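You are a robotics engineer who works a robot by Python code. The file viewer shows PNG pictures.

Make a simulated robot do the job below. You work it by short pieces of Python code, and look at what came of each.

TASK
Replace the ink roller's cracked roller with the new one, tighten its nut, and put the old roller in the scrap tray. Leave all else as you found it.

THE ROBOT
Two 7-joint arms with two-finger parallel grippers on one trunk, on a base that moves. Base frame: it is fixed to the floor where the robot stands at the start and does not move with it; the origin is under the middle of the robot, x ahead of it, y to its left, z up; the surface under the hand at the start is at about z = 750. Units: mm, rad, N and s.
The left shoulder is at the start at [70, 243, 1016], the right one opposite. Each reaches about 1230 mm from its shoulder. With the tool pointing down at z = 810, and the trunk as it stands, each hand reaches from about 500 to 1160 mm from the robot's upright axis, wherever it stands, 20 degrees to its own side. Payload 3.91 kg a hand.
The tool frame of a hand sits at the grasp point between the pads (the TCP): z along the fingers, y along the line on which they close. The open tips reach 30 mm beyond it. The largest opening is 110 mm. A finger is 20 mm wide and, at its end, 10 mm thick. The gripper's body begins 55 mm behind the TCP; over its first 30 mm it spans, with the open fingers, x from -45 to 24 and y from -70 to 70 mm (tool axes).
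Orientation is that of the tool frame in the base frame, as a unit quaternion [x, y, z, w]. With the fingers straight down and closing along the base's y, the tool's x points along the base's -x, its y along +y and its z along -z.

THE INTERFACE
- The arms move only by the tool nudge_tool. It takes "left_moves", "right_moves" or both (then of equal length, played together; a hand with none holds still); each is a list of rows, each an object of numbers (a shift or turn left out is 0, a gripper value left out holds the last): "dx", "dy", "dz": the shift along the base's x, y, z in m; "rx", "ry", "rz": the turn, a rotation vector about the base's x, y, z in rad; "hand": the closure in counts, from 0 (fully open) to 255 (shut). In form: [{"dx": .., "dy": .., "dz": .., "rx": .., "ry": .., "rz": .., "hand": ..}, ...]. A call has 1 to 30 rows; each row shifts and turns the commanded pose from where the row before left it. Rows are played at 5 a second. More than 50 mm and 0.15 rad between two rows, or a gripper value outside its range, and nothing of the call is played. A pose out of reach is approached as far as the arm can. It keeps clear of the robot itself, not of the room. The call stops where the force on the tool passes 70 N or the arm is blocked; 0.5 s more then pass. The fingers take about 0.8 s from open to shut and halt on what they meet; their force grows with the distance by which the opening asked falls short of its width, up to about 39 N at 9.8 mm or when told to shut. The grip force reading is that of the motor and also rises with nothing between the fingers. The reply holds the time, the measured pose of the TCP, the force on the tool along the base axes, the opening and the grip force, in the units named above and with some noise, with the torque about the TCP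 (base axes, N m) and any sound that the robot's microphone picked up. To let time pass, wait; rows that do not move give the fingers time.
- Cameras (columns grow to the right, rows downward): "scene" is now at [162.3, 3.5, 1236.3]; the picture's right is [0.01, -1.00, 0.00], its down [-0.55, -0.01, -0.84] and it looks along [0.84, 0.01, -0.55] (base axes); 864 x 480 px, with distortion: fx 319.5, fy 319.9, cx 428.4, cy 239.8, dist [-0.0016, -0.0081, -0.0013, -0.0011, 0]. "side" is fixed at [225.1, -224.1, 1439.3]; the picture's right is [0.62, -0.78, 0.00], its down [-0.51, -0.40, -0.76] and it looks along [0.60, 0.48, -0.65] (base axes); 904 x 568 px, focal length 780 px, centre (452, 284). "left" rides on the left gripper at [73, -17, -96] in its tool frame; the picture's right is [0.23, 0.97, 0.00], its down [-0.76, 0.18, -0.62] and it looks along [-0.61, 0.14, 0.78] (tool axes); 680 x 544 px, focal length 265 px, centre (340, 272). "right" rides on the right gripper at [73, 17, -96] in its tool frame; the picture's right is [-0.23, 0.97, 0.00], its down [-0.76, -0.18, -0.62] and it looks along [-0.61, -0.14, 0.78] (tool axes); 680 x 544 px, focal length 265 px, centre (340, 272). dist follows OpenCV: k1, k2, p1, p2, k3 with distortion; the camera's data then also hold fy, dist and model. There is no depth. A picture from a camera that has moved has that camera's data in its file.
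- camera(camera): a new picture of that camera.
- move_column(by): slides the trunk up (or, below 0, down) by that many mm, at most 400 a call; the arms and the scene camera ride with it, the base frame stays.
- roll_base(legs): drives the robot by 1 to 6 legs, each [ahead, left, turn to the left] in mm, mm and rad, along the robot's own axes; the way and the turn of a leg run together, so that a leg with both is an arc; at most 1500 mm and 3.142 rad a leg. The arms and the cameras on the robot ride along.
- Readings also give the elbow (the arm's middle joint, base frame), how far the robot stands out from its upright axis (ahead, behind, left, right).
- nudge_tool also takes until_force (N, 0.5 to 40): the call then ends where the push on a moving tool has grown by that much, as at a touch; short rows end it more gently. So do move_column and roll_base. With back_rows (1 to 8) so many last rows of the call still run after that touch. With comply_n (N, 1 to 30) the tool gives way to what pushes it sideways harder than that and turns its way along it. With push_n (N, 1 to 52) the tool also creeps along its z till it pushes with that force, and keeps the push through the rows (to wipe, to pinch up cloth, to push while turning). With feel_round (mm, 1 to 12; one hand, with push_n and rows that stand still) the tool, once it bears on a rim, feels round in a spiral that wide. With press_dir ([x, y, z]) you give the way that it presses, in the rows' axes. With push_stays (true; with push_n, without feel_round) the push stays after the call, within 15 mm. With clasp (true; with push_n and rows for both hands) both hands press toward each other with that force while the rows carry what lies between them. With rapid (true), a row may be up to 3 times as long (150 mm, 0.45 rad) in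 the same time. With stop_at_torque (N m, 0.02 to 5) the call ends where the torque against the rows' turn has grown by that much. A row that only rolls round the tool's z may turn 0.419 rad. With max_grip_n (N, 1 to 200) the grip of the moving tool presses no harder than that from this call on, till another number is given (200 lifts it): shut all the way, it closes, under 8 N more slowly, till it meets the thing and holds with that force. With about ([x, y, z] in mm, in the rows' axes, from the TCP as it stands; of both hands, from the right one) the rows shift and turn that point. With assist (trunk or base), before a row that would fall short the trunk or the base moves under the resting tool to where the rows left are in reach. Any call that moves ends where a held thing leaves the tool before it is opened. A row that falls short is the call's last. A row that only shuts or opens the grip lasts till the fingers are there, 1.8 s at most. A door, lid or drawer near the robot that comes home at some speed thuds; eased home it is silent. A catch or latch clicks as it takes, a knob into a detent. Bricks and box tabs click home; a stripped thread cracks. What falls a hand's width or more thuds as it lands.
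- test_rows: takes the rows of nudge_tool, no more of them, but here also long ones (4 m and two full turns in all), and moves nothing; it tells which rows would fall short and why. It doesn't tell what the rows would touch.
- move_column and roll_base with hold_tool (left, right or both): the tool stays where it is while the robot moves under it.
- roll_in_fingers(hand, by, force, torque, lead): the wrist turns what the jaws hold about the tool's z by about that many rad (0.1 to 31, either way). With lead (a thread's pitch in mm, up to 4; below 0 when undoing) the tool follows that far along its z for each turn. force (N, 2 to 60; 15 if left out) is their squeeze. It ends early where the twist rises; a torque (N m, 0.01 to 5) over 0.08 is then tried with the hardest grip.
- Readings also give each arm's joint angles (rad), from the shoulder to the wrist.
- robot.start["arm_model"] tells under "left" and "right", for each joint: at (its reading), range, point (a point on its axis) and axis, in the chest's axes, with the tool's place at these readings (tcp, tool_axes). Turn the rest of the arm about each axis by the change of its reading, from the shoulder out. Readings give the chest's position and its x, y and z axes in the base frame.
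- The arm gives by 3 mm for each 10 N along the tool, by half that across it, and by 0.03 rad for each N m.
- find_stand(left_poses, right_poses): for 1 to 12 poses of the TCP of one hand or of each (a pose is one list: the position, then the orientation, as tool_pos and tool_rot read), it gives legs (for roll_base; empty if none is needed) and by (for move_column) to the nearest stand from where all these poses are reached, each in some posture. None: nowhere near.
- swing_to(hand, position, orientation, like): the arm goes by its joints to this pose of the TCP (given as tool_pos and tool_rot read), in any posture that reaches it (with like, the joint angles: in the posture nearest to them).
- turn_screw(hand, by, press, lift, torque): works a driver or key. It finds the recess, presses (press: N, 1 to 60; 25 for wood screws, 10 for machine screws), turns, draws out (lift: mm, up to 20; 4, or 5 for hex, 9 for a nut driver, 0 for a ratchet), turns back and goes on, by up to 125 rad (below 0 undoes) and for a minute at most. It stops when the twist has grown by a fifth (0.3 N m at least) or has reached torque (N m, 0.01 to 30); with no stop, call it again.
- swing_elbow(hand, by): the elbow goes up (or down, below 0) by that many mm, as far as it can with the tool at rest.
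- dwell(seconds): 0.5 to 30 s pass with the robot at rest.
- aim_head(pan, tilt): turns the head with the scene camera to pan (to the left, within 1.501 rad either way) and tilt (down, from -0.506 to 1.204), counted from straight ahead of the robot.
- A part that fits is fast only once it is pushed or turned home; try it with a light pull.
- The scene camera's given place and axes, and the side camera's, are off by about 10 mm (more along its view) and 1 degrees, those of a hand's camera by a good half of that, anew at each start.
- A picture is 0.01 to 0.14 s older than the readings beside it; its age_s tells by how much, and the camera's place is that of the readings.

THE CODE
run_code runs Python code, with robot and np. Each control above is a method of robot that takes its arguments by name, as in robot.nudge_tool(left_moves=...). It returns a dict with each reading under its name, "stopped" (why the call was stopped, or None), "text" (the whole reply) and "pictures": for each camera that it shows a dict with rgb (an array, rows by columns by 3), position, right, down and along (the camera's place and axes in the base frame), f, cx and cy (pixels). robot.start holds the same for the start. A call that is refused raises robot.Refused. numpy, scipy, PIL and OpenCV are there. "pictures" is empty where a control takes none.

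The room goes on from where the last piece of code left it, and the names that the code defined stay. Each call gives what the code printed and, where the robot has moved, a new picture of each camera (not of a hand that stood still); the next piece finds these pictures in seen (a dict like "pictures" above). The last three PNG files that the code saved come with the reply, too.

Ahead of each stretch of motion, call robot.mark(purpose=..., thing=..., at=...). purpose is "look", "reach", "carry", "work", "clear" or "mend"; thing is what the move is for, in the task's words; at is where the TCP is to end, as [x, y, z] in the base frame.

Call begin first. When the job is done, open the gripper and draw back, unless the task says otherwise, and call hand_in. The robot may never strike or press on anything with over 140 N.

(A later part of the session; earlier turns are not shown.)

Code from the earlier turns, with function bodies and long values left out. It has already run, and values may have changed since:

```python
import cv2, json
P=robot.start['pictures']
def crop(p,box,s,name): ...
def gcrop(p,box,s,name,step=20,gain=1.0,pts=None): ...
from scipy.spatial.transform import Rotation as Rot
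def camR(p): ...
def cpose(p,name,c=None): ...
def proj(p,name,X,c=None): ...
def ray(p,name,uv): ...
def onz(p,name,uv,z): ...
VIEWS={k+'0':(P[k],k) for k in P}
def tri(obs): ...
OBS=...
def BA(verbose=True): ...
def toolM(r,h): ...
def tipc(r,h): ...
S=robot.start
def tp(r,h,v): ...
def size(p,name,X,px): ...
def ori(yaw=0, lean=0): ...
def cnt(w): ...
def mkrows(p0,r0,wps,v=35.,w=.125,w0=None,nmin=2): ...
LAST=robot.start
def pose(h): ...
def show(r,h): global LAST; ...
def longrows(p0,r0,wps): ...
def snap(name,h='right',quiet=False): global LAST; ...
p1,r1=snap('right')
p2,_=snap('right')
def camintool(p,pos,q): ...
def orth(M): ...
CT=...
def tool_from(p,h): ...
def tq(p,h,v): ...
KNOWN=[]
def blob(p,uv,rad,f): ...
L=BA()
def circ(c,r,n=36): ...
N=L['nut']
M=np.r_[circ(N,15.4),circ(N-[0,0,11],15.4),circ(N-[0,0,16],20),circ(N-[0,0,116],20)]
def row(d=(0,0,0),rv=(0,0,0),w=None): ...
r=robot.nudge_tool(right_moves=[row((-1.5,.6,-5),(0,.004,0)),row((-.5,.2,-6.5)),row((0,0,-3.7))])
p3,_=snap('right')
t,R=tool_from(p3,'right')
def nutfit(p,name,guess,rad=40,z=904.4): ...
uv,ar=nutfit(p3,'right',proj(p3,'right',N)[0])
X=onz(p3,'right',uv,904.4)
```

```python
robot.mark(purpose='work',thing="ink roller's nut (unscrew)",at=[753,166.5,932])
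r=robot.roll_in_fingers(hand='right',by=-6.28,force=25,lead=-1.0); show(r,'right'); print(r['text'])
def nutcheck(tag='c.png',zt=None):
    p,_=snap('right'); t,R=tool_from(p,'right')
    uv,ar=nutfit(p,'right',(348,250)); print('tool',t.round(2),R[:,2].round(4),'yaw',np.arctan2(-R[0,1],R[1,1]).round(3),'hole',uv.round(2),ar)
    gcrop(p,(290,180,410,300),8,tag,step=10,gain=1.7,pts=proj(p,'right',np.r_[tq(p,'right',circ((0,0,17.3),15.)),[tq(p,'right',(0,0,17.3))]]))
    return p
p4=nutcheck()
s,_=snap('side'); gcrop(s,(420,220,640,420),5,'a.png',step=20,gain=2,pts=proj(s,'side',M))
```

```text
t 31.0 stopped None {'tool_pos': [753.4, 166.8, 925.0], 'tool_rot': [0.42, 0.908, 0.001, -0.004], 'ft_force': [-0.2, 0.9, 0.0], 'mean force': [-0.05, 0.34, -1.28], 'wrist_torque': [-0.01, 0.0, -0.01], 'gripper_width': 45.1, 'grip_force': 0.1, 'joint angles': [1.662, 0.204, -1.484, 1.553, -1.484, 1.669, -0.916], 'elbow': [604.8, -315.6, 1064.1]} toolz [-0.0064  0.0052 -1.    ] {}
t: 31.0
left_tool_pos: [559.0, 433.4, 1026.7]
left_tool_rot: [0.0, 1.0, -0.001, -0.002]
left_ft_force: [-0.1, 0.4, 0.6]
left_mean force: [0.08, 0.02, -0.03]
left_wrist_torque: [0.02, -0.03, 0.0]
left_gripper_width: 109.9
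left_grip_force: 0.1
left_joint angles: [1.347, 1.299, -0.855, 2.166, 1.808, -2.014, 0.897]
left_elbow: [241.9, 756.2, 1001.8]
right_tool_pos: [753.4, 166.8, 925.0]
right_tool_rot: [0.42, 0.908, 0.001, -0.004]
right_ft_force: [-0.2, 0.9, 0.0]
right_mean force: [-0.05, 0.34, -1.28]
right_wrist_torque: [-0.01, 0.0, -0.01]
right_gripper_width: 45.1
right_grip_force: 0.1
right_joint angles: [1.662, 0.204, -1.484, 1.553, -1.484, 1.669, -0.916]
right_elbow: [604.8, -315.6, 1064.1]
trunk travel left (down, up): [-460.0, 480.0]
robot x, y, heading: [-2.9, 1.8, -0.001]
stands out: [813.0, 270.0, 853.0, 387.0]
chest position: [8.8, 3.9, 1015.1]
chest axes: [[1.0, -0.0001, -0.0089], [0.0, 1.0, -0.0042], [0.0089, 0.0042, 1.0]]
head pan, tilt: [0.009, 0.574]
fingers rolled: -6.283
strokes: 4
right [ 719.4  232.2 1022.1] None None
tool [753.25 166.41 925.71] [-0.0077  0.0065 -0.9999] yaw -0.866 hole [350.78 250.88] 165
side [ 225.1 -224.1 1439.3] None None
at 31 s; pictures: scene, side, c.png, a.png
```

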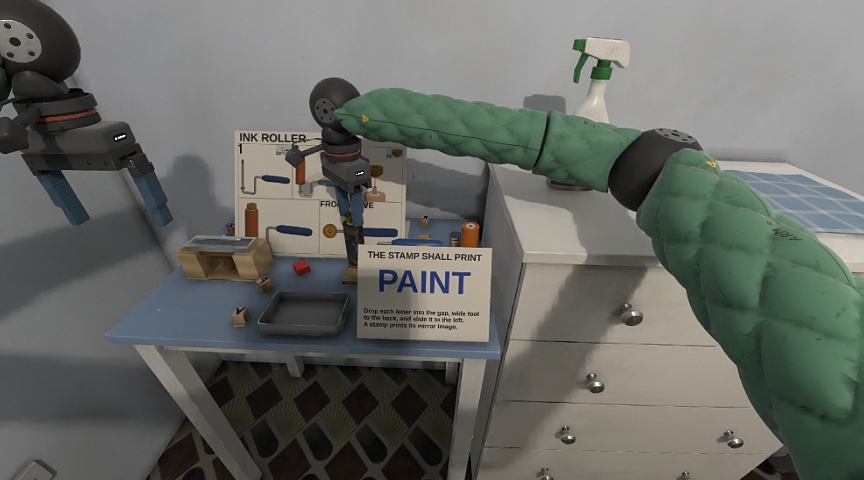

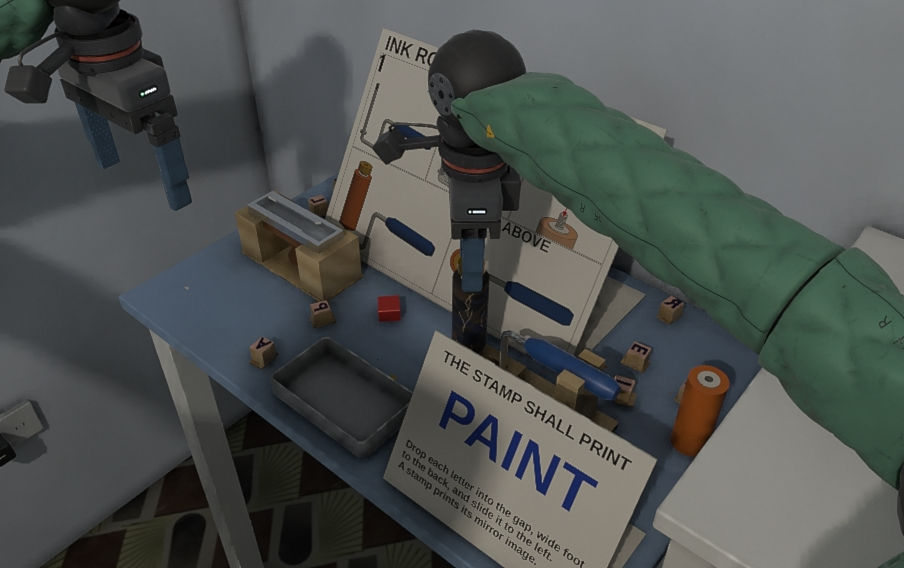

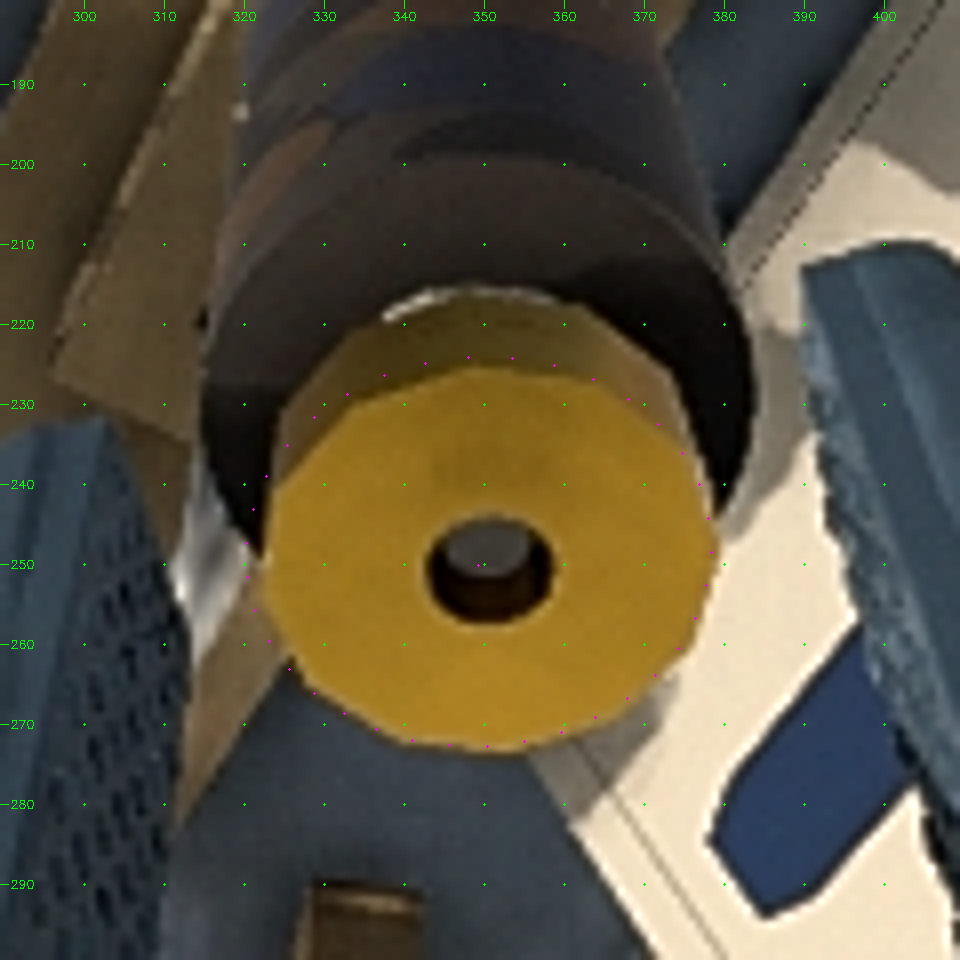

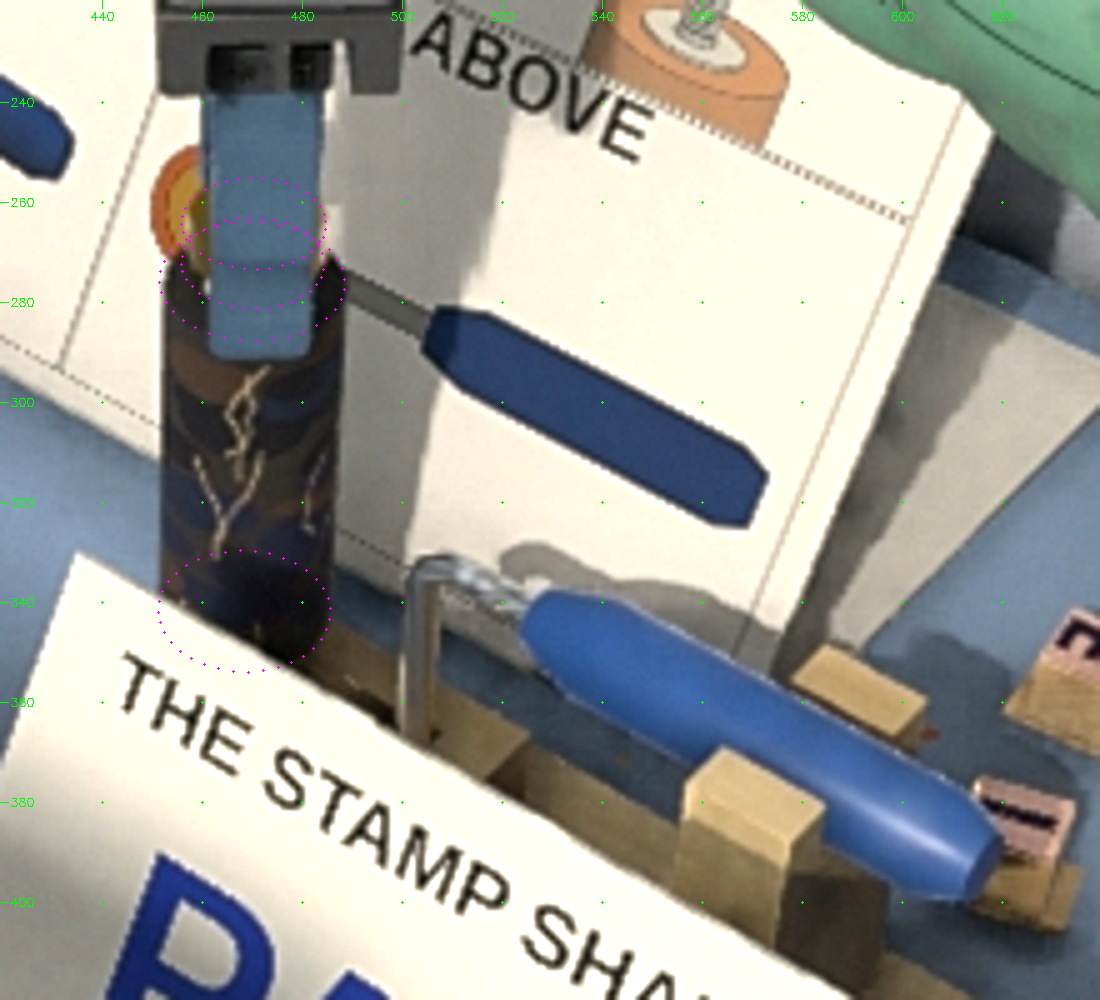

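```python
r=robot.swing_elbow(hand='right',by=130); show(r,'right')
p5=nutcheck()
```

```text
t 32.5 stopped None {'tool_pos': [753.0, 165.8, 924.6], 'tool_rot': [0.42, 0.908, 0.0, -0.005], 'ft_force': [-0.3, 0.6, -0.3], 'wrist_torque': [-0.03, 0.0, 0.02], 'gripper_width': 45.1, 'grip_force': 0.1, 'joint angles': [1.901, 0.188, -1.792, 1.553, -1.239, 1.419, -0.97], 'elbow': [582.2, -309.2, 1181.9]} toolz [-0.0091  0.0042 -1.    ] {}
right [ 719.4  232.7 1020.6] None None
tool [753.11 166.72 924.29] [-0.0083  0.005  -1.    ] yaw -0.867 hole [350.76 251.31] 169
at 32 s; pictures: scene, side, c.png
```

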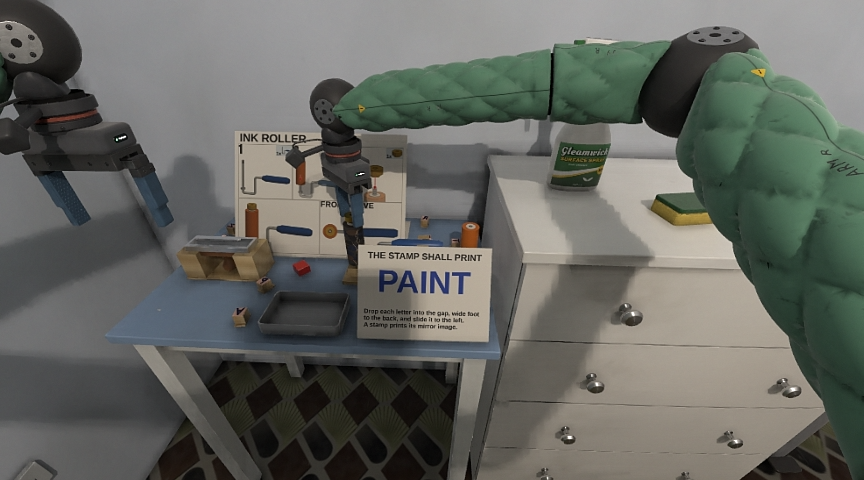

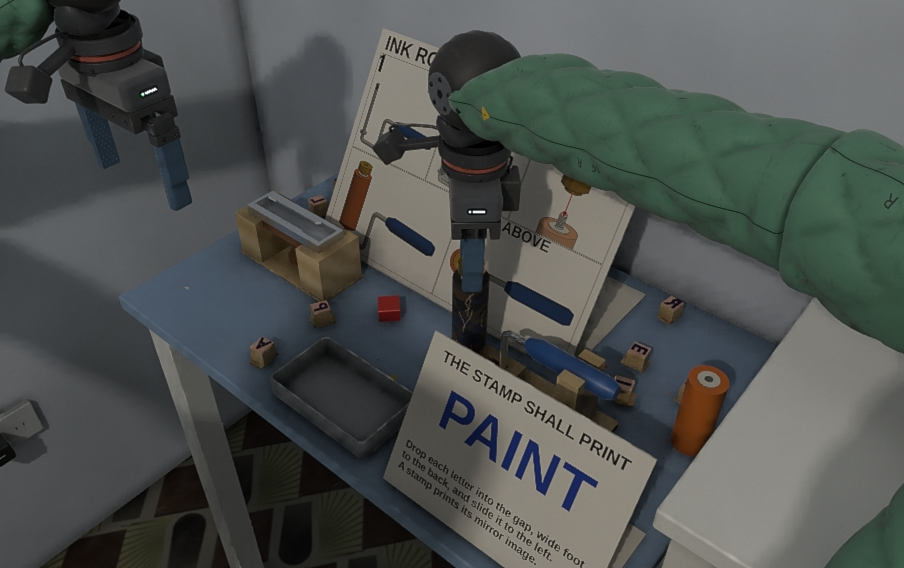

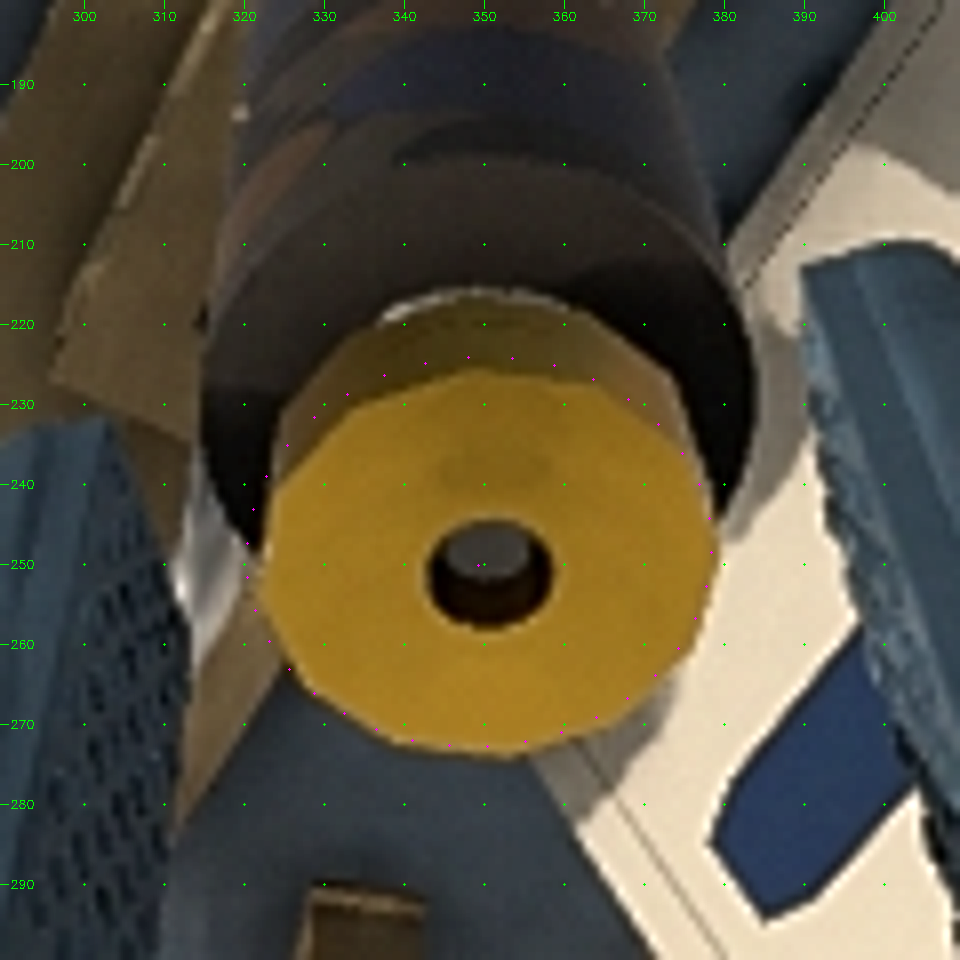

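```python
def extra(r): print({k:r[k] for k in r if not k.startswith(('left_','right_','chest','head','stands','robot x','trunk')) and k not in('text','pictures')})
r=robot.roll_in_fingers(hand='right',by=-15.7,force=20,lead=-1.25); show(r,'right'); extra(r)
p6=nutcheck()
s,_=snap('side'); gcrop(s,(420,220,640,420),5,'a.png',step=20,gain=2,pts=proj(s,'side',M))
```

```text
t 85.3 stopped None {'tool_pos': [754.3, 164.5, 929.0], 'tool_rot': [0.422, 0.907, 0.007, -0.013], 'ft_force': [-1.2, 0.4, -0.1], 'mean force': [-0.32, 0.28, -0.96], 'wrist_torque': [0.0, 0.0, -0.01], 'gripper_width': 42.1, 'grip_force': 0.0, 'joint angles': [1.648, 0.209, -1.463, 1.555, -1.482, 1.672, -0.916], 'elbow': [606.5, -321.1, 1058.5]} toolz [-0.0177  0.0236 -0.9996] {}
{'stopped': None, 't': 85.3, 'fingers rolled': -15.708, 'strokes': 7}
right [ 722.6  229.6 1027.2] None None
tool [755.15 165.38 929.31] [-0.0191  0.0237 -0.9995] yaw -0.869 hole [350.47 248.23] 179
side [ 225.1 -224.1 1439.3] None None
at 85 s; pictures: scene, right, side, c.png, a.png
```

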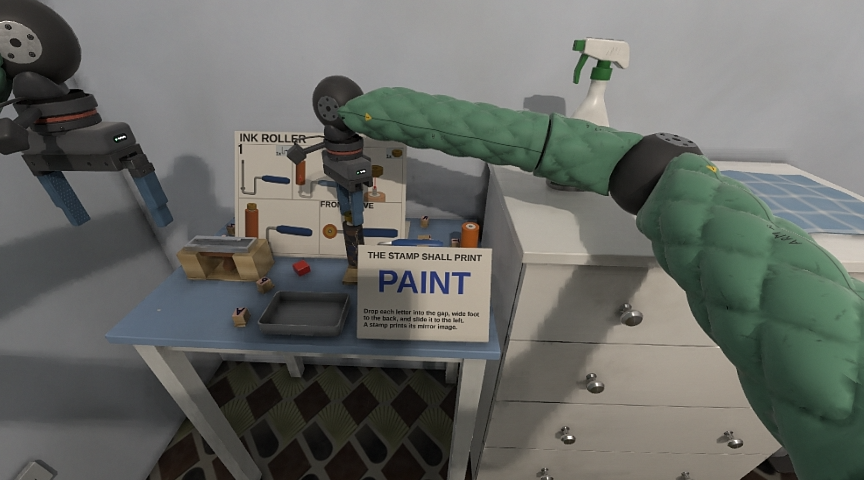

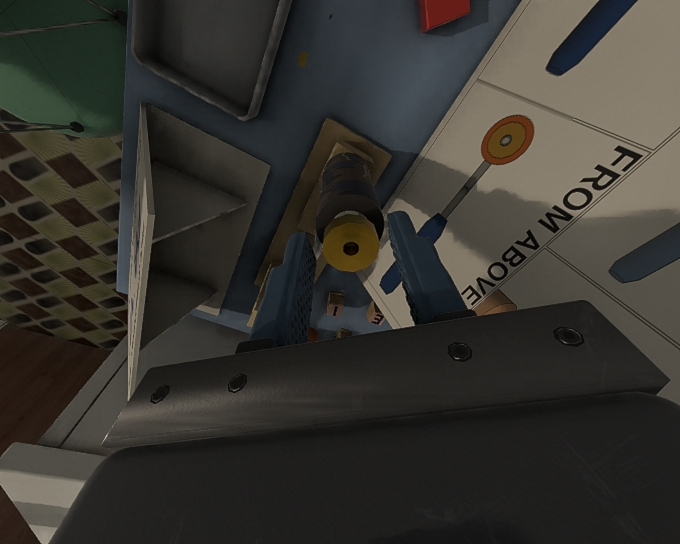

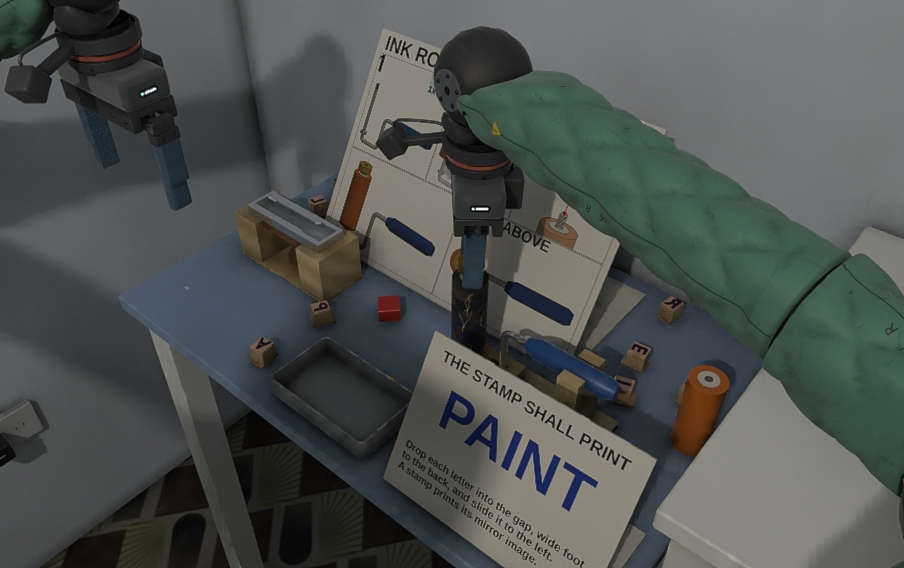

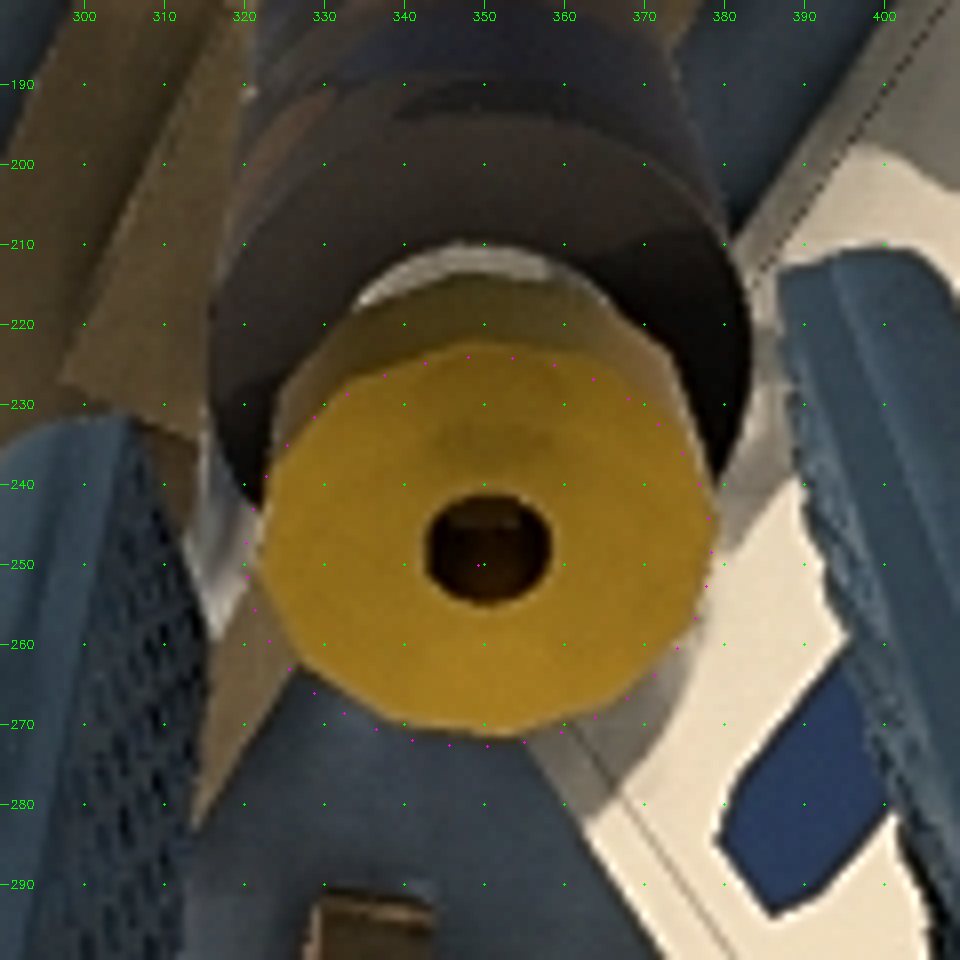

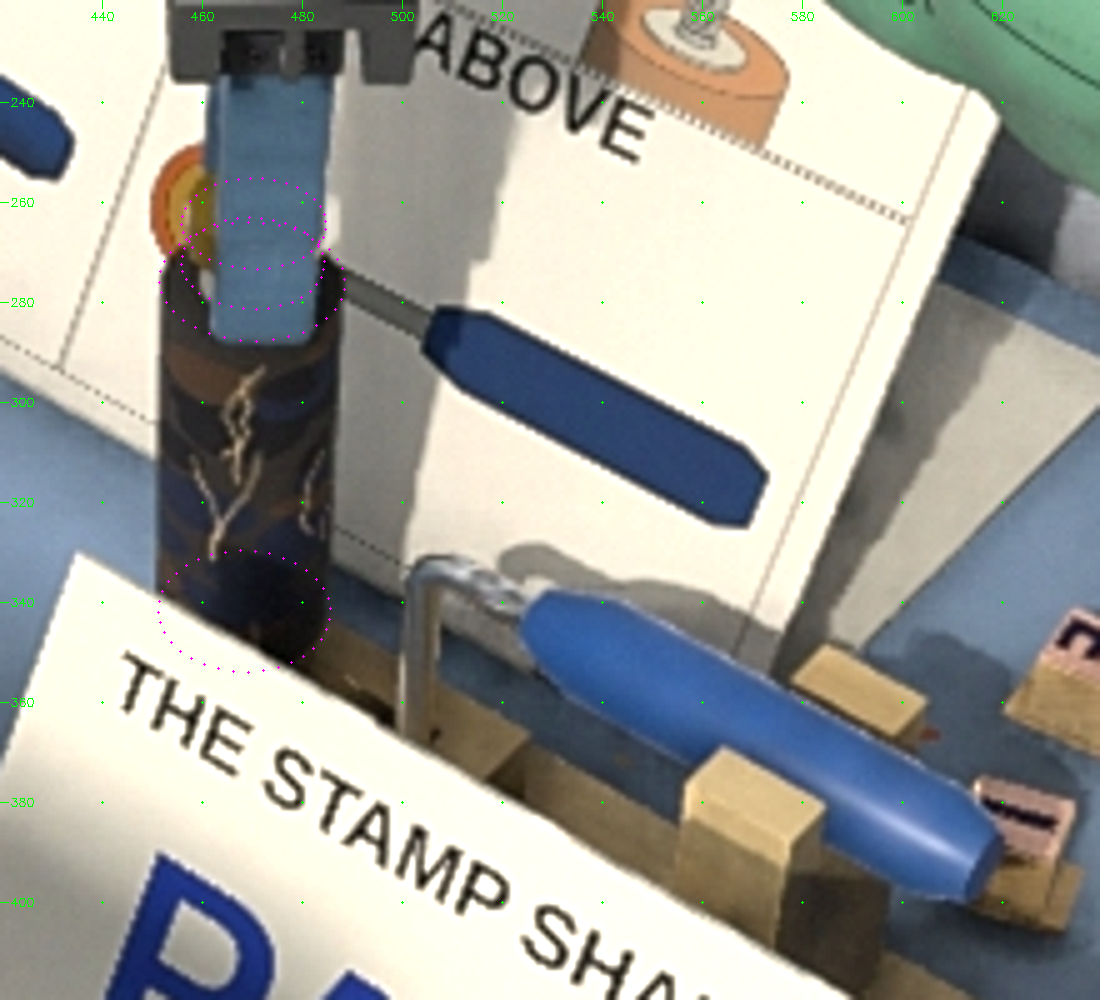

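```python
r=robot.nudge_tool(right_moves=[row((.6,0,-2.5),(-.021,-.016,0))],about=[0,0,-20]); show(r,'right')
p7=nutcheck('b.png')
r=robot.roll_in_fingers(hand='right',by=-15.7,force=15,lead=-1.0); show(r,'right'); extra(r)
p8=nutcheck()
s,_=snap('side'); gcrop(s,(420,220,640,420),5,'a.png',step=20,gain=2,pts=proj(s,'side',M))
```

```text
t 86.0 stopped None {'tool_pos': [754.8, 166.4, 927.5], 'tool_rot': [0.421, 0.907, 0.0, 0.0], 'ft_force': [-0.8, 0.3, 0.2], 'wrist_torque': [0.0, 0.05, 0.01], 'gripper_width': 42.1, 'grip_force': 0.0, 'joint angles': [1.656, 0.204, -1.475, 1.557, -1.497, 1.677, -0.911], 'elbow': [606.4, -313.6, 1065.7]} toolz [ 0.  0. -1.] {}
right [ 719.8  232.6 1023.4] None None
tool [754.01 166.01 927.69] [-1.e-03 -3.e-04 -1.e+00] yaw -0.87 hole [350.53 251.34] 179
t 99.2 stopped it has come off its thread and is still held {'tool_pos': [752.7, 165.6, 931.0], 'tool_rot': [-0.344, 0.939, 0.001, -0.003], 'ft_force': [-0.6, -0.4, -0.3], 'wrist_torque': [-0.01, 0.0, -0.03], 'gripper_width': 27.3, 'grip_force': 15.3, 'joint angles': [1.625, 0.201, -1.428, 1.559, -1.522, 1.721, -2.478], 'elbow': [605.8, -314.1, 1051.6]} toolz [-6.3e-03 -2.0e-04 -1.0e+00] {}
{'stopped': 'it has come off its thread and is still held', 't': 99.2, 'fingers rolled': -4.712, 'strokes': 3}
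right [ 685.5  130.9 1026.8] None None
tool [751.46 165.21 930.68] [-5.9e-03 -8.0e-04 -1.0e+00] yaw 0.702 hole [350.03 252.35] 187
side [ 225.1 -224.1 1439.3] None None
at 99 s; pictures: scene, right, side, b.png, c.png, a.png
```

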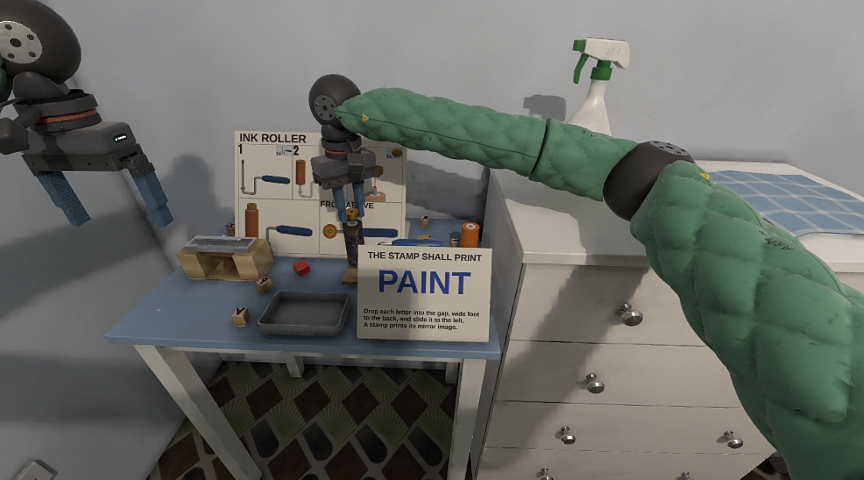

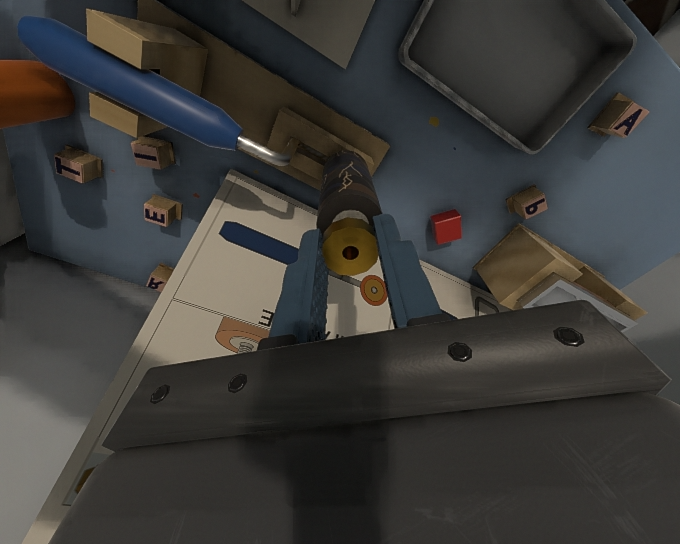

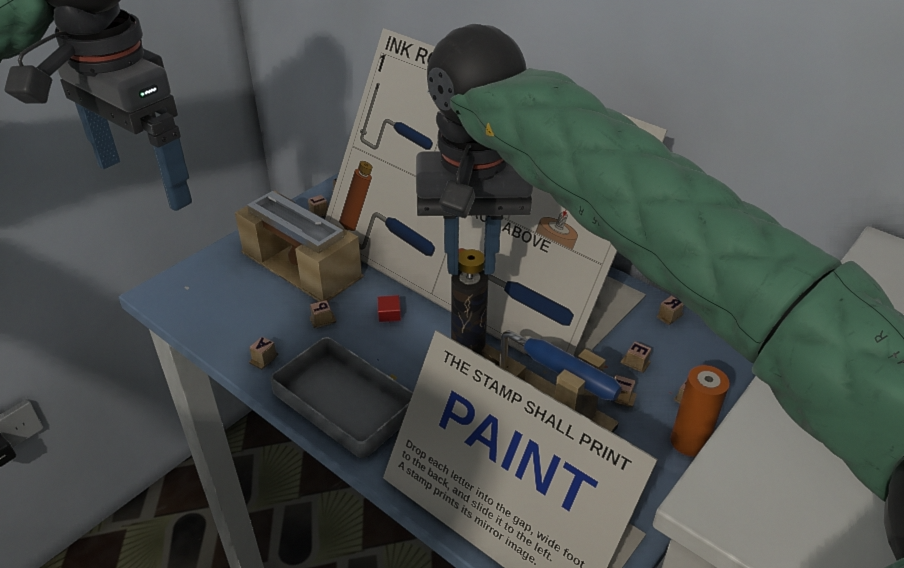

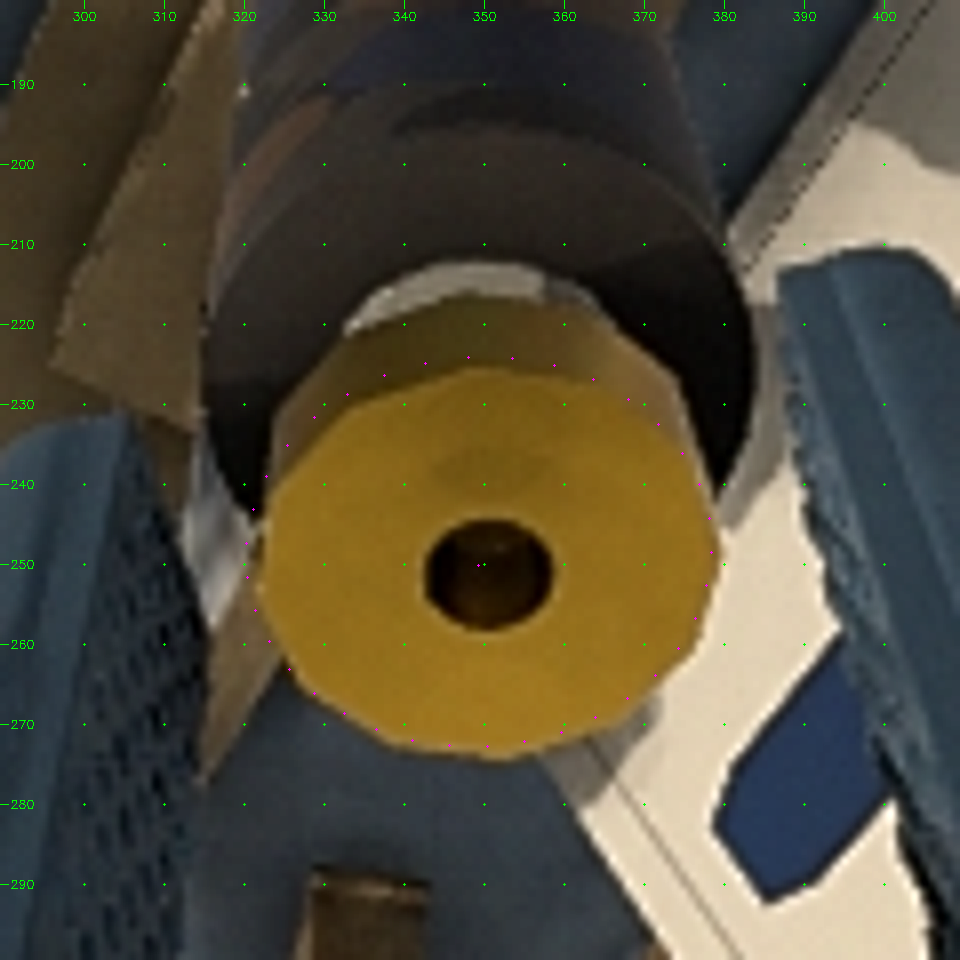

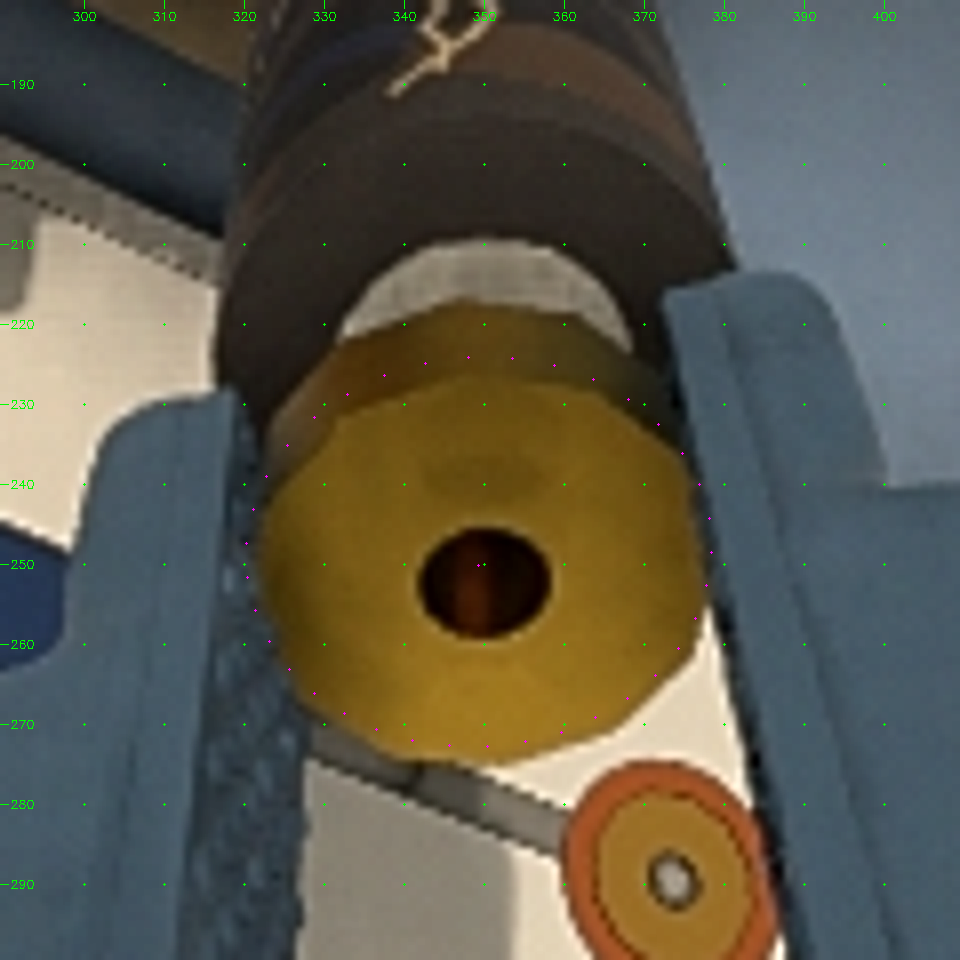

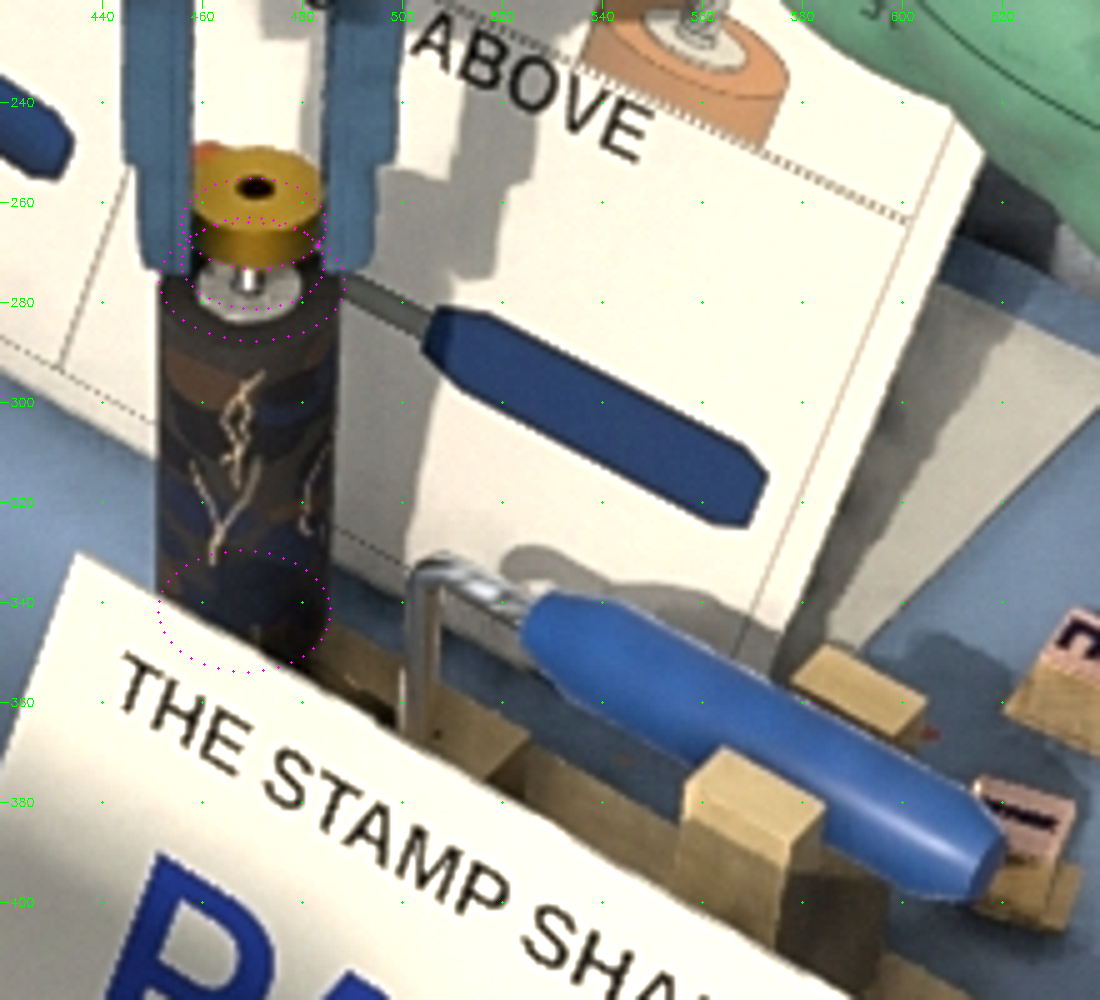

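```python
REF_R=p8; REF_S=s; REF_SC,_=snap('scene'); NUTPOSE=pose('right')
print(proj(p2,'right',np.array([[400,-750,1040],[400,-750,700],[400,-750,0],[300,-900,0]])).round())
print([onz(p2,'right',uv,0).round() for uv in[(5,320),(5,420),(60,380),(5,520)]])
gcrop(p8,(380,0,680,240),4,'a.png',step=20,gain=2,pts=proj(p8,'right',np.array(list(L.values()))))
gcrop(p8,(0,0,320,300),4,'b.png',step=20,gain=2,pts=proj(p8,'right',np.r_[np.array(list(L.values())),circ(L['new']-[0,0,100],20)]))
for n,uv in dict(BR=(399,58),BL=(532,156),FL=(638,42)).items(): print(n,onz(p8,'right',uv,775).round(1))
for n,o in dict(trayFL=dict(scene0=(256.5,322),side0=(270,377),left0=(235,135)),trayFR=dict(scene0=(337,326.5),side0=(360,442),left0=(101,100)),trayBL=dict(scene0=(278,291),side0=(325,336),left0=(235,202)),trayBR=dict(scene0=(348,293),left0=(120,175),right1=(297,60))).items(): print(n,tri(o).round(1))
```

```text
scene [ 163.     6.  1236.8] None None
[[-102.  618.]
 [  64.  408.]
 [ 183.  257.]
 [ 157.  271.]]
[array([ -440., -1680.,     0.]), array([ -731., -3288.,     0.]), array([ -236., -2303.,     0.]), array([-1661., -8425.,     0.])]
BR [661.8 165.2 775. ]
BL [665.2 313.1 775. ]
FL [576.1 315.8 775. ]
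trayFL [579.1 315.2 776.5]
trayFR [574.9 169.7 775.8]
trayBL [666.4 313.3 773.9]
trayBR [661.4 167.2 775.2]
at 99 s; pictures: a.png, b.png
```

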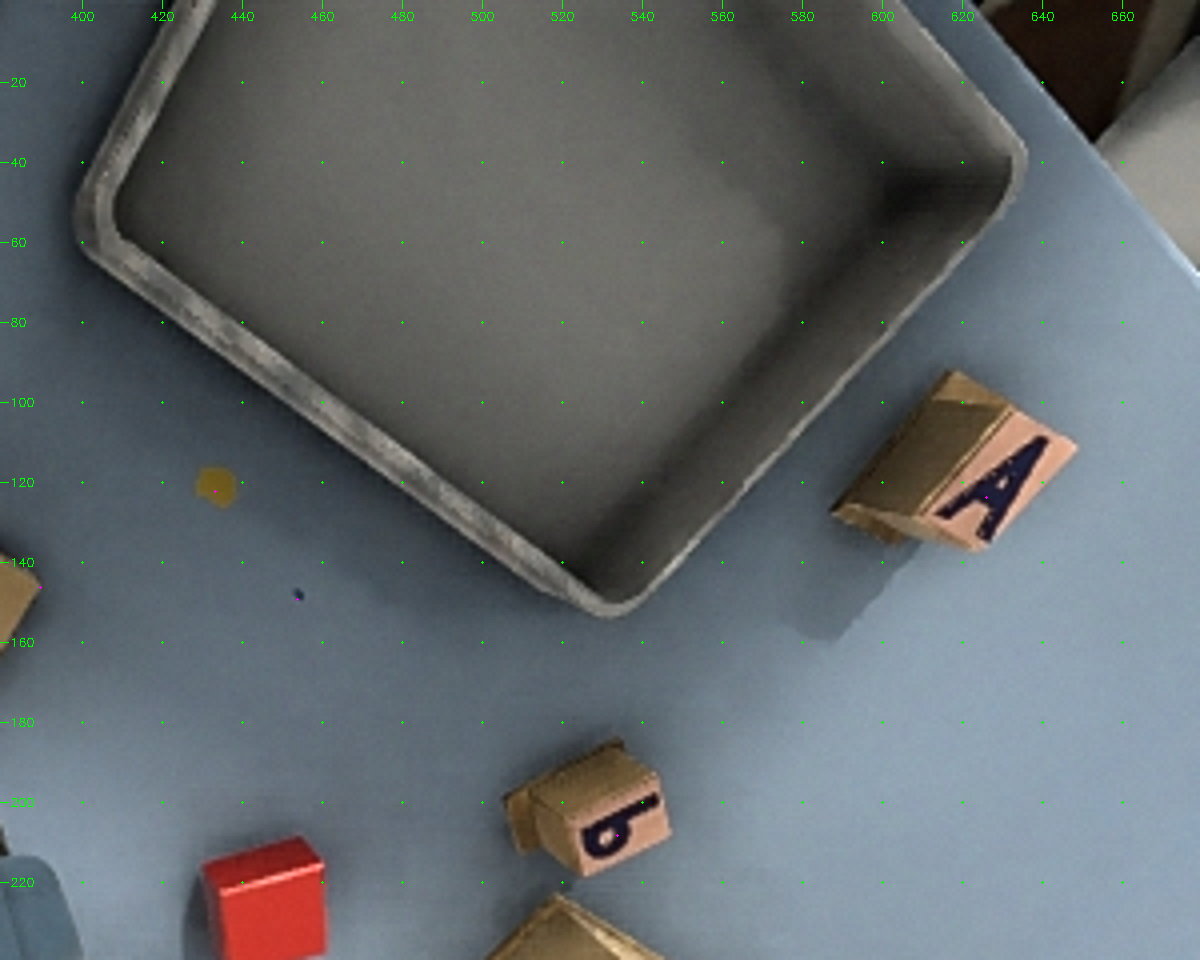

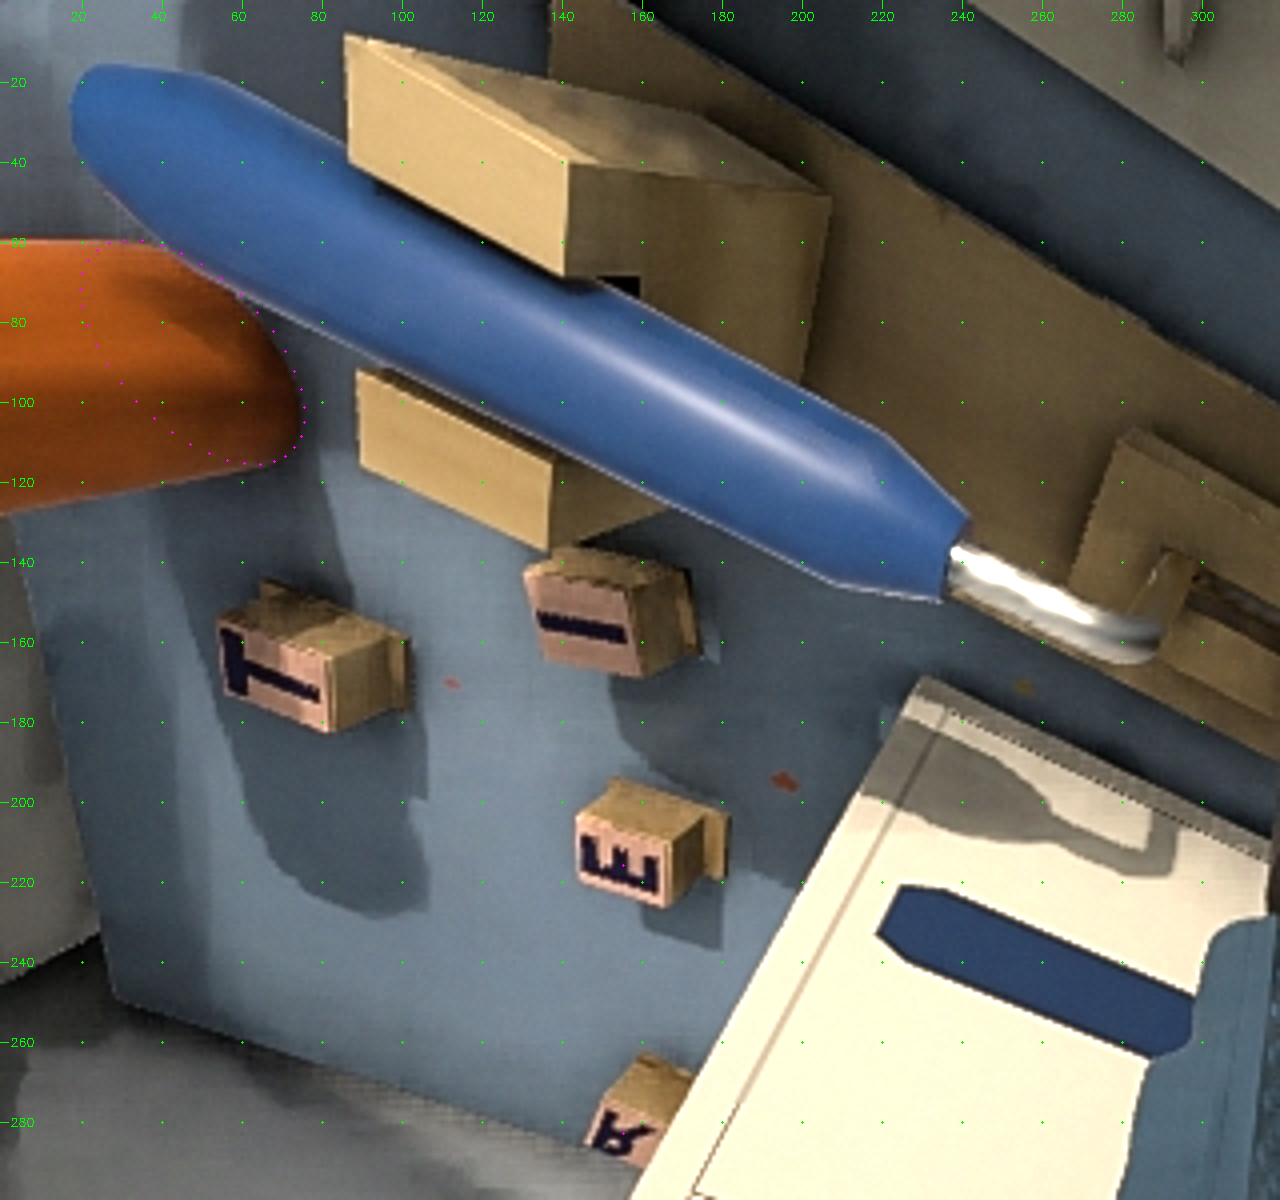

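```python
robot.mark(purpose='carry',thing="ink roller's nut (off the axle, held aside)",at=[660,-285,1065])
p0,r0=pose('right')
rows=[row((0,0,4)),row((0,0,10))]+mkrows(p0+[0,0,14],r0,[(p0+[0,0,50],None,None),((735,60,1045),None,None),((660,-285,1065),ori(.5),None)],v=42)
print(len(rows))
r=robot.nudge_tool(right_moves=rows); show(r,'right'); extra(r)
s9,_=snap('side'); gcrop(s9,(430,240,510,360),10,'a.png',step=10,gain=2,pts=proj(s9,'side',np.r_[M[72:],circ(N-[0,0,4],3,12)]))
l9,_=snap('left'); gcrop(l9,(30,210,170,320),8,'b.png',step=10,gain=2,pts=proj(l9,'left',np.r_[M[72:],circ(N-[0,0,4],3,12)]))
```

```text
17
t 103.0 stopped None {'tool_pos': [658.5, -285.9, 1066.8], 'tool_rot': [-0.247, 0.969, -0.002, 0.003], 'ft_force': [0.3, -0.5, -0.4], 'wrist_torque': [-0.01, 0.01, -0.02], 'gripper_width': 26.9, 'grip_force': 37.6, 'joint angles': [1.836, 1.004, -1.403, 1.99, -1.283, 1.859, -2.602], 'elbow': [376.7, -680.8, 1107.7]} toolz [ 0.0068 -0.0024 -1.    ] {}
{'stopped': None, 't': 103.0, "right joints allow a turn about the tool's z of": [5.934, -0.349]}
side [ 225.1 -224.1 1439.3] None None
left [ 487.3  415.8 1121.5] None None
at 103 s; pictures: scene, right, side, a.png, b.png
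```

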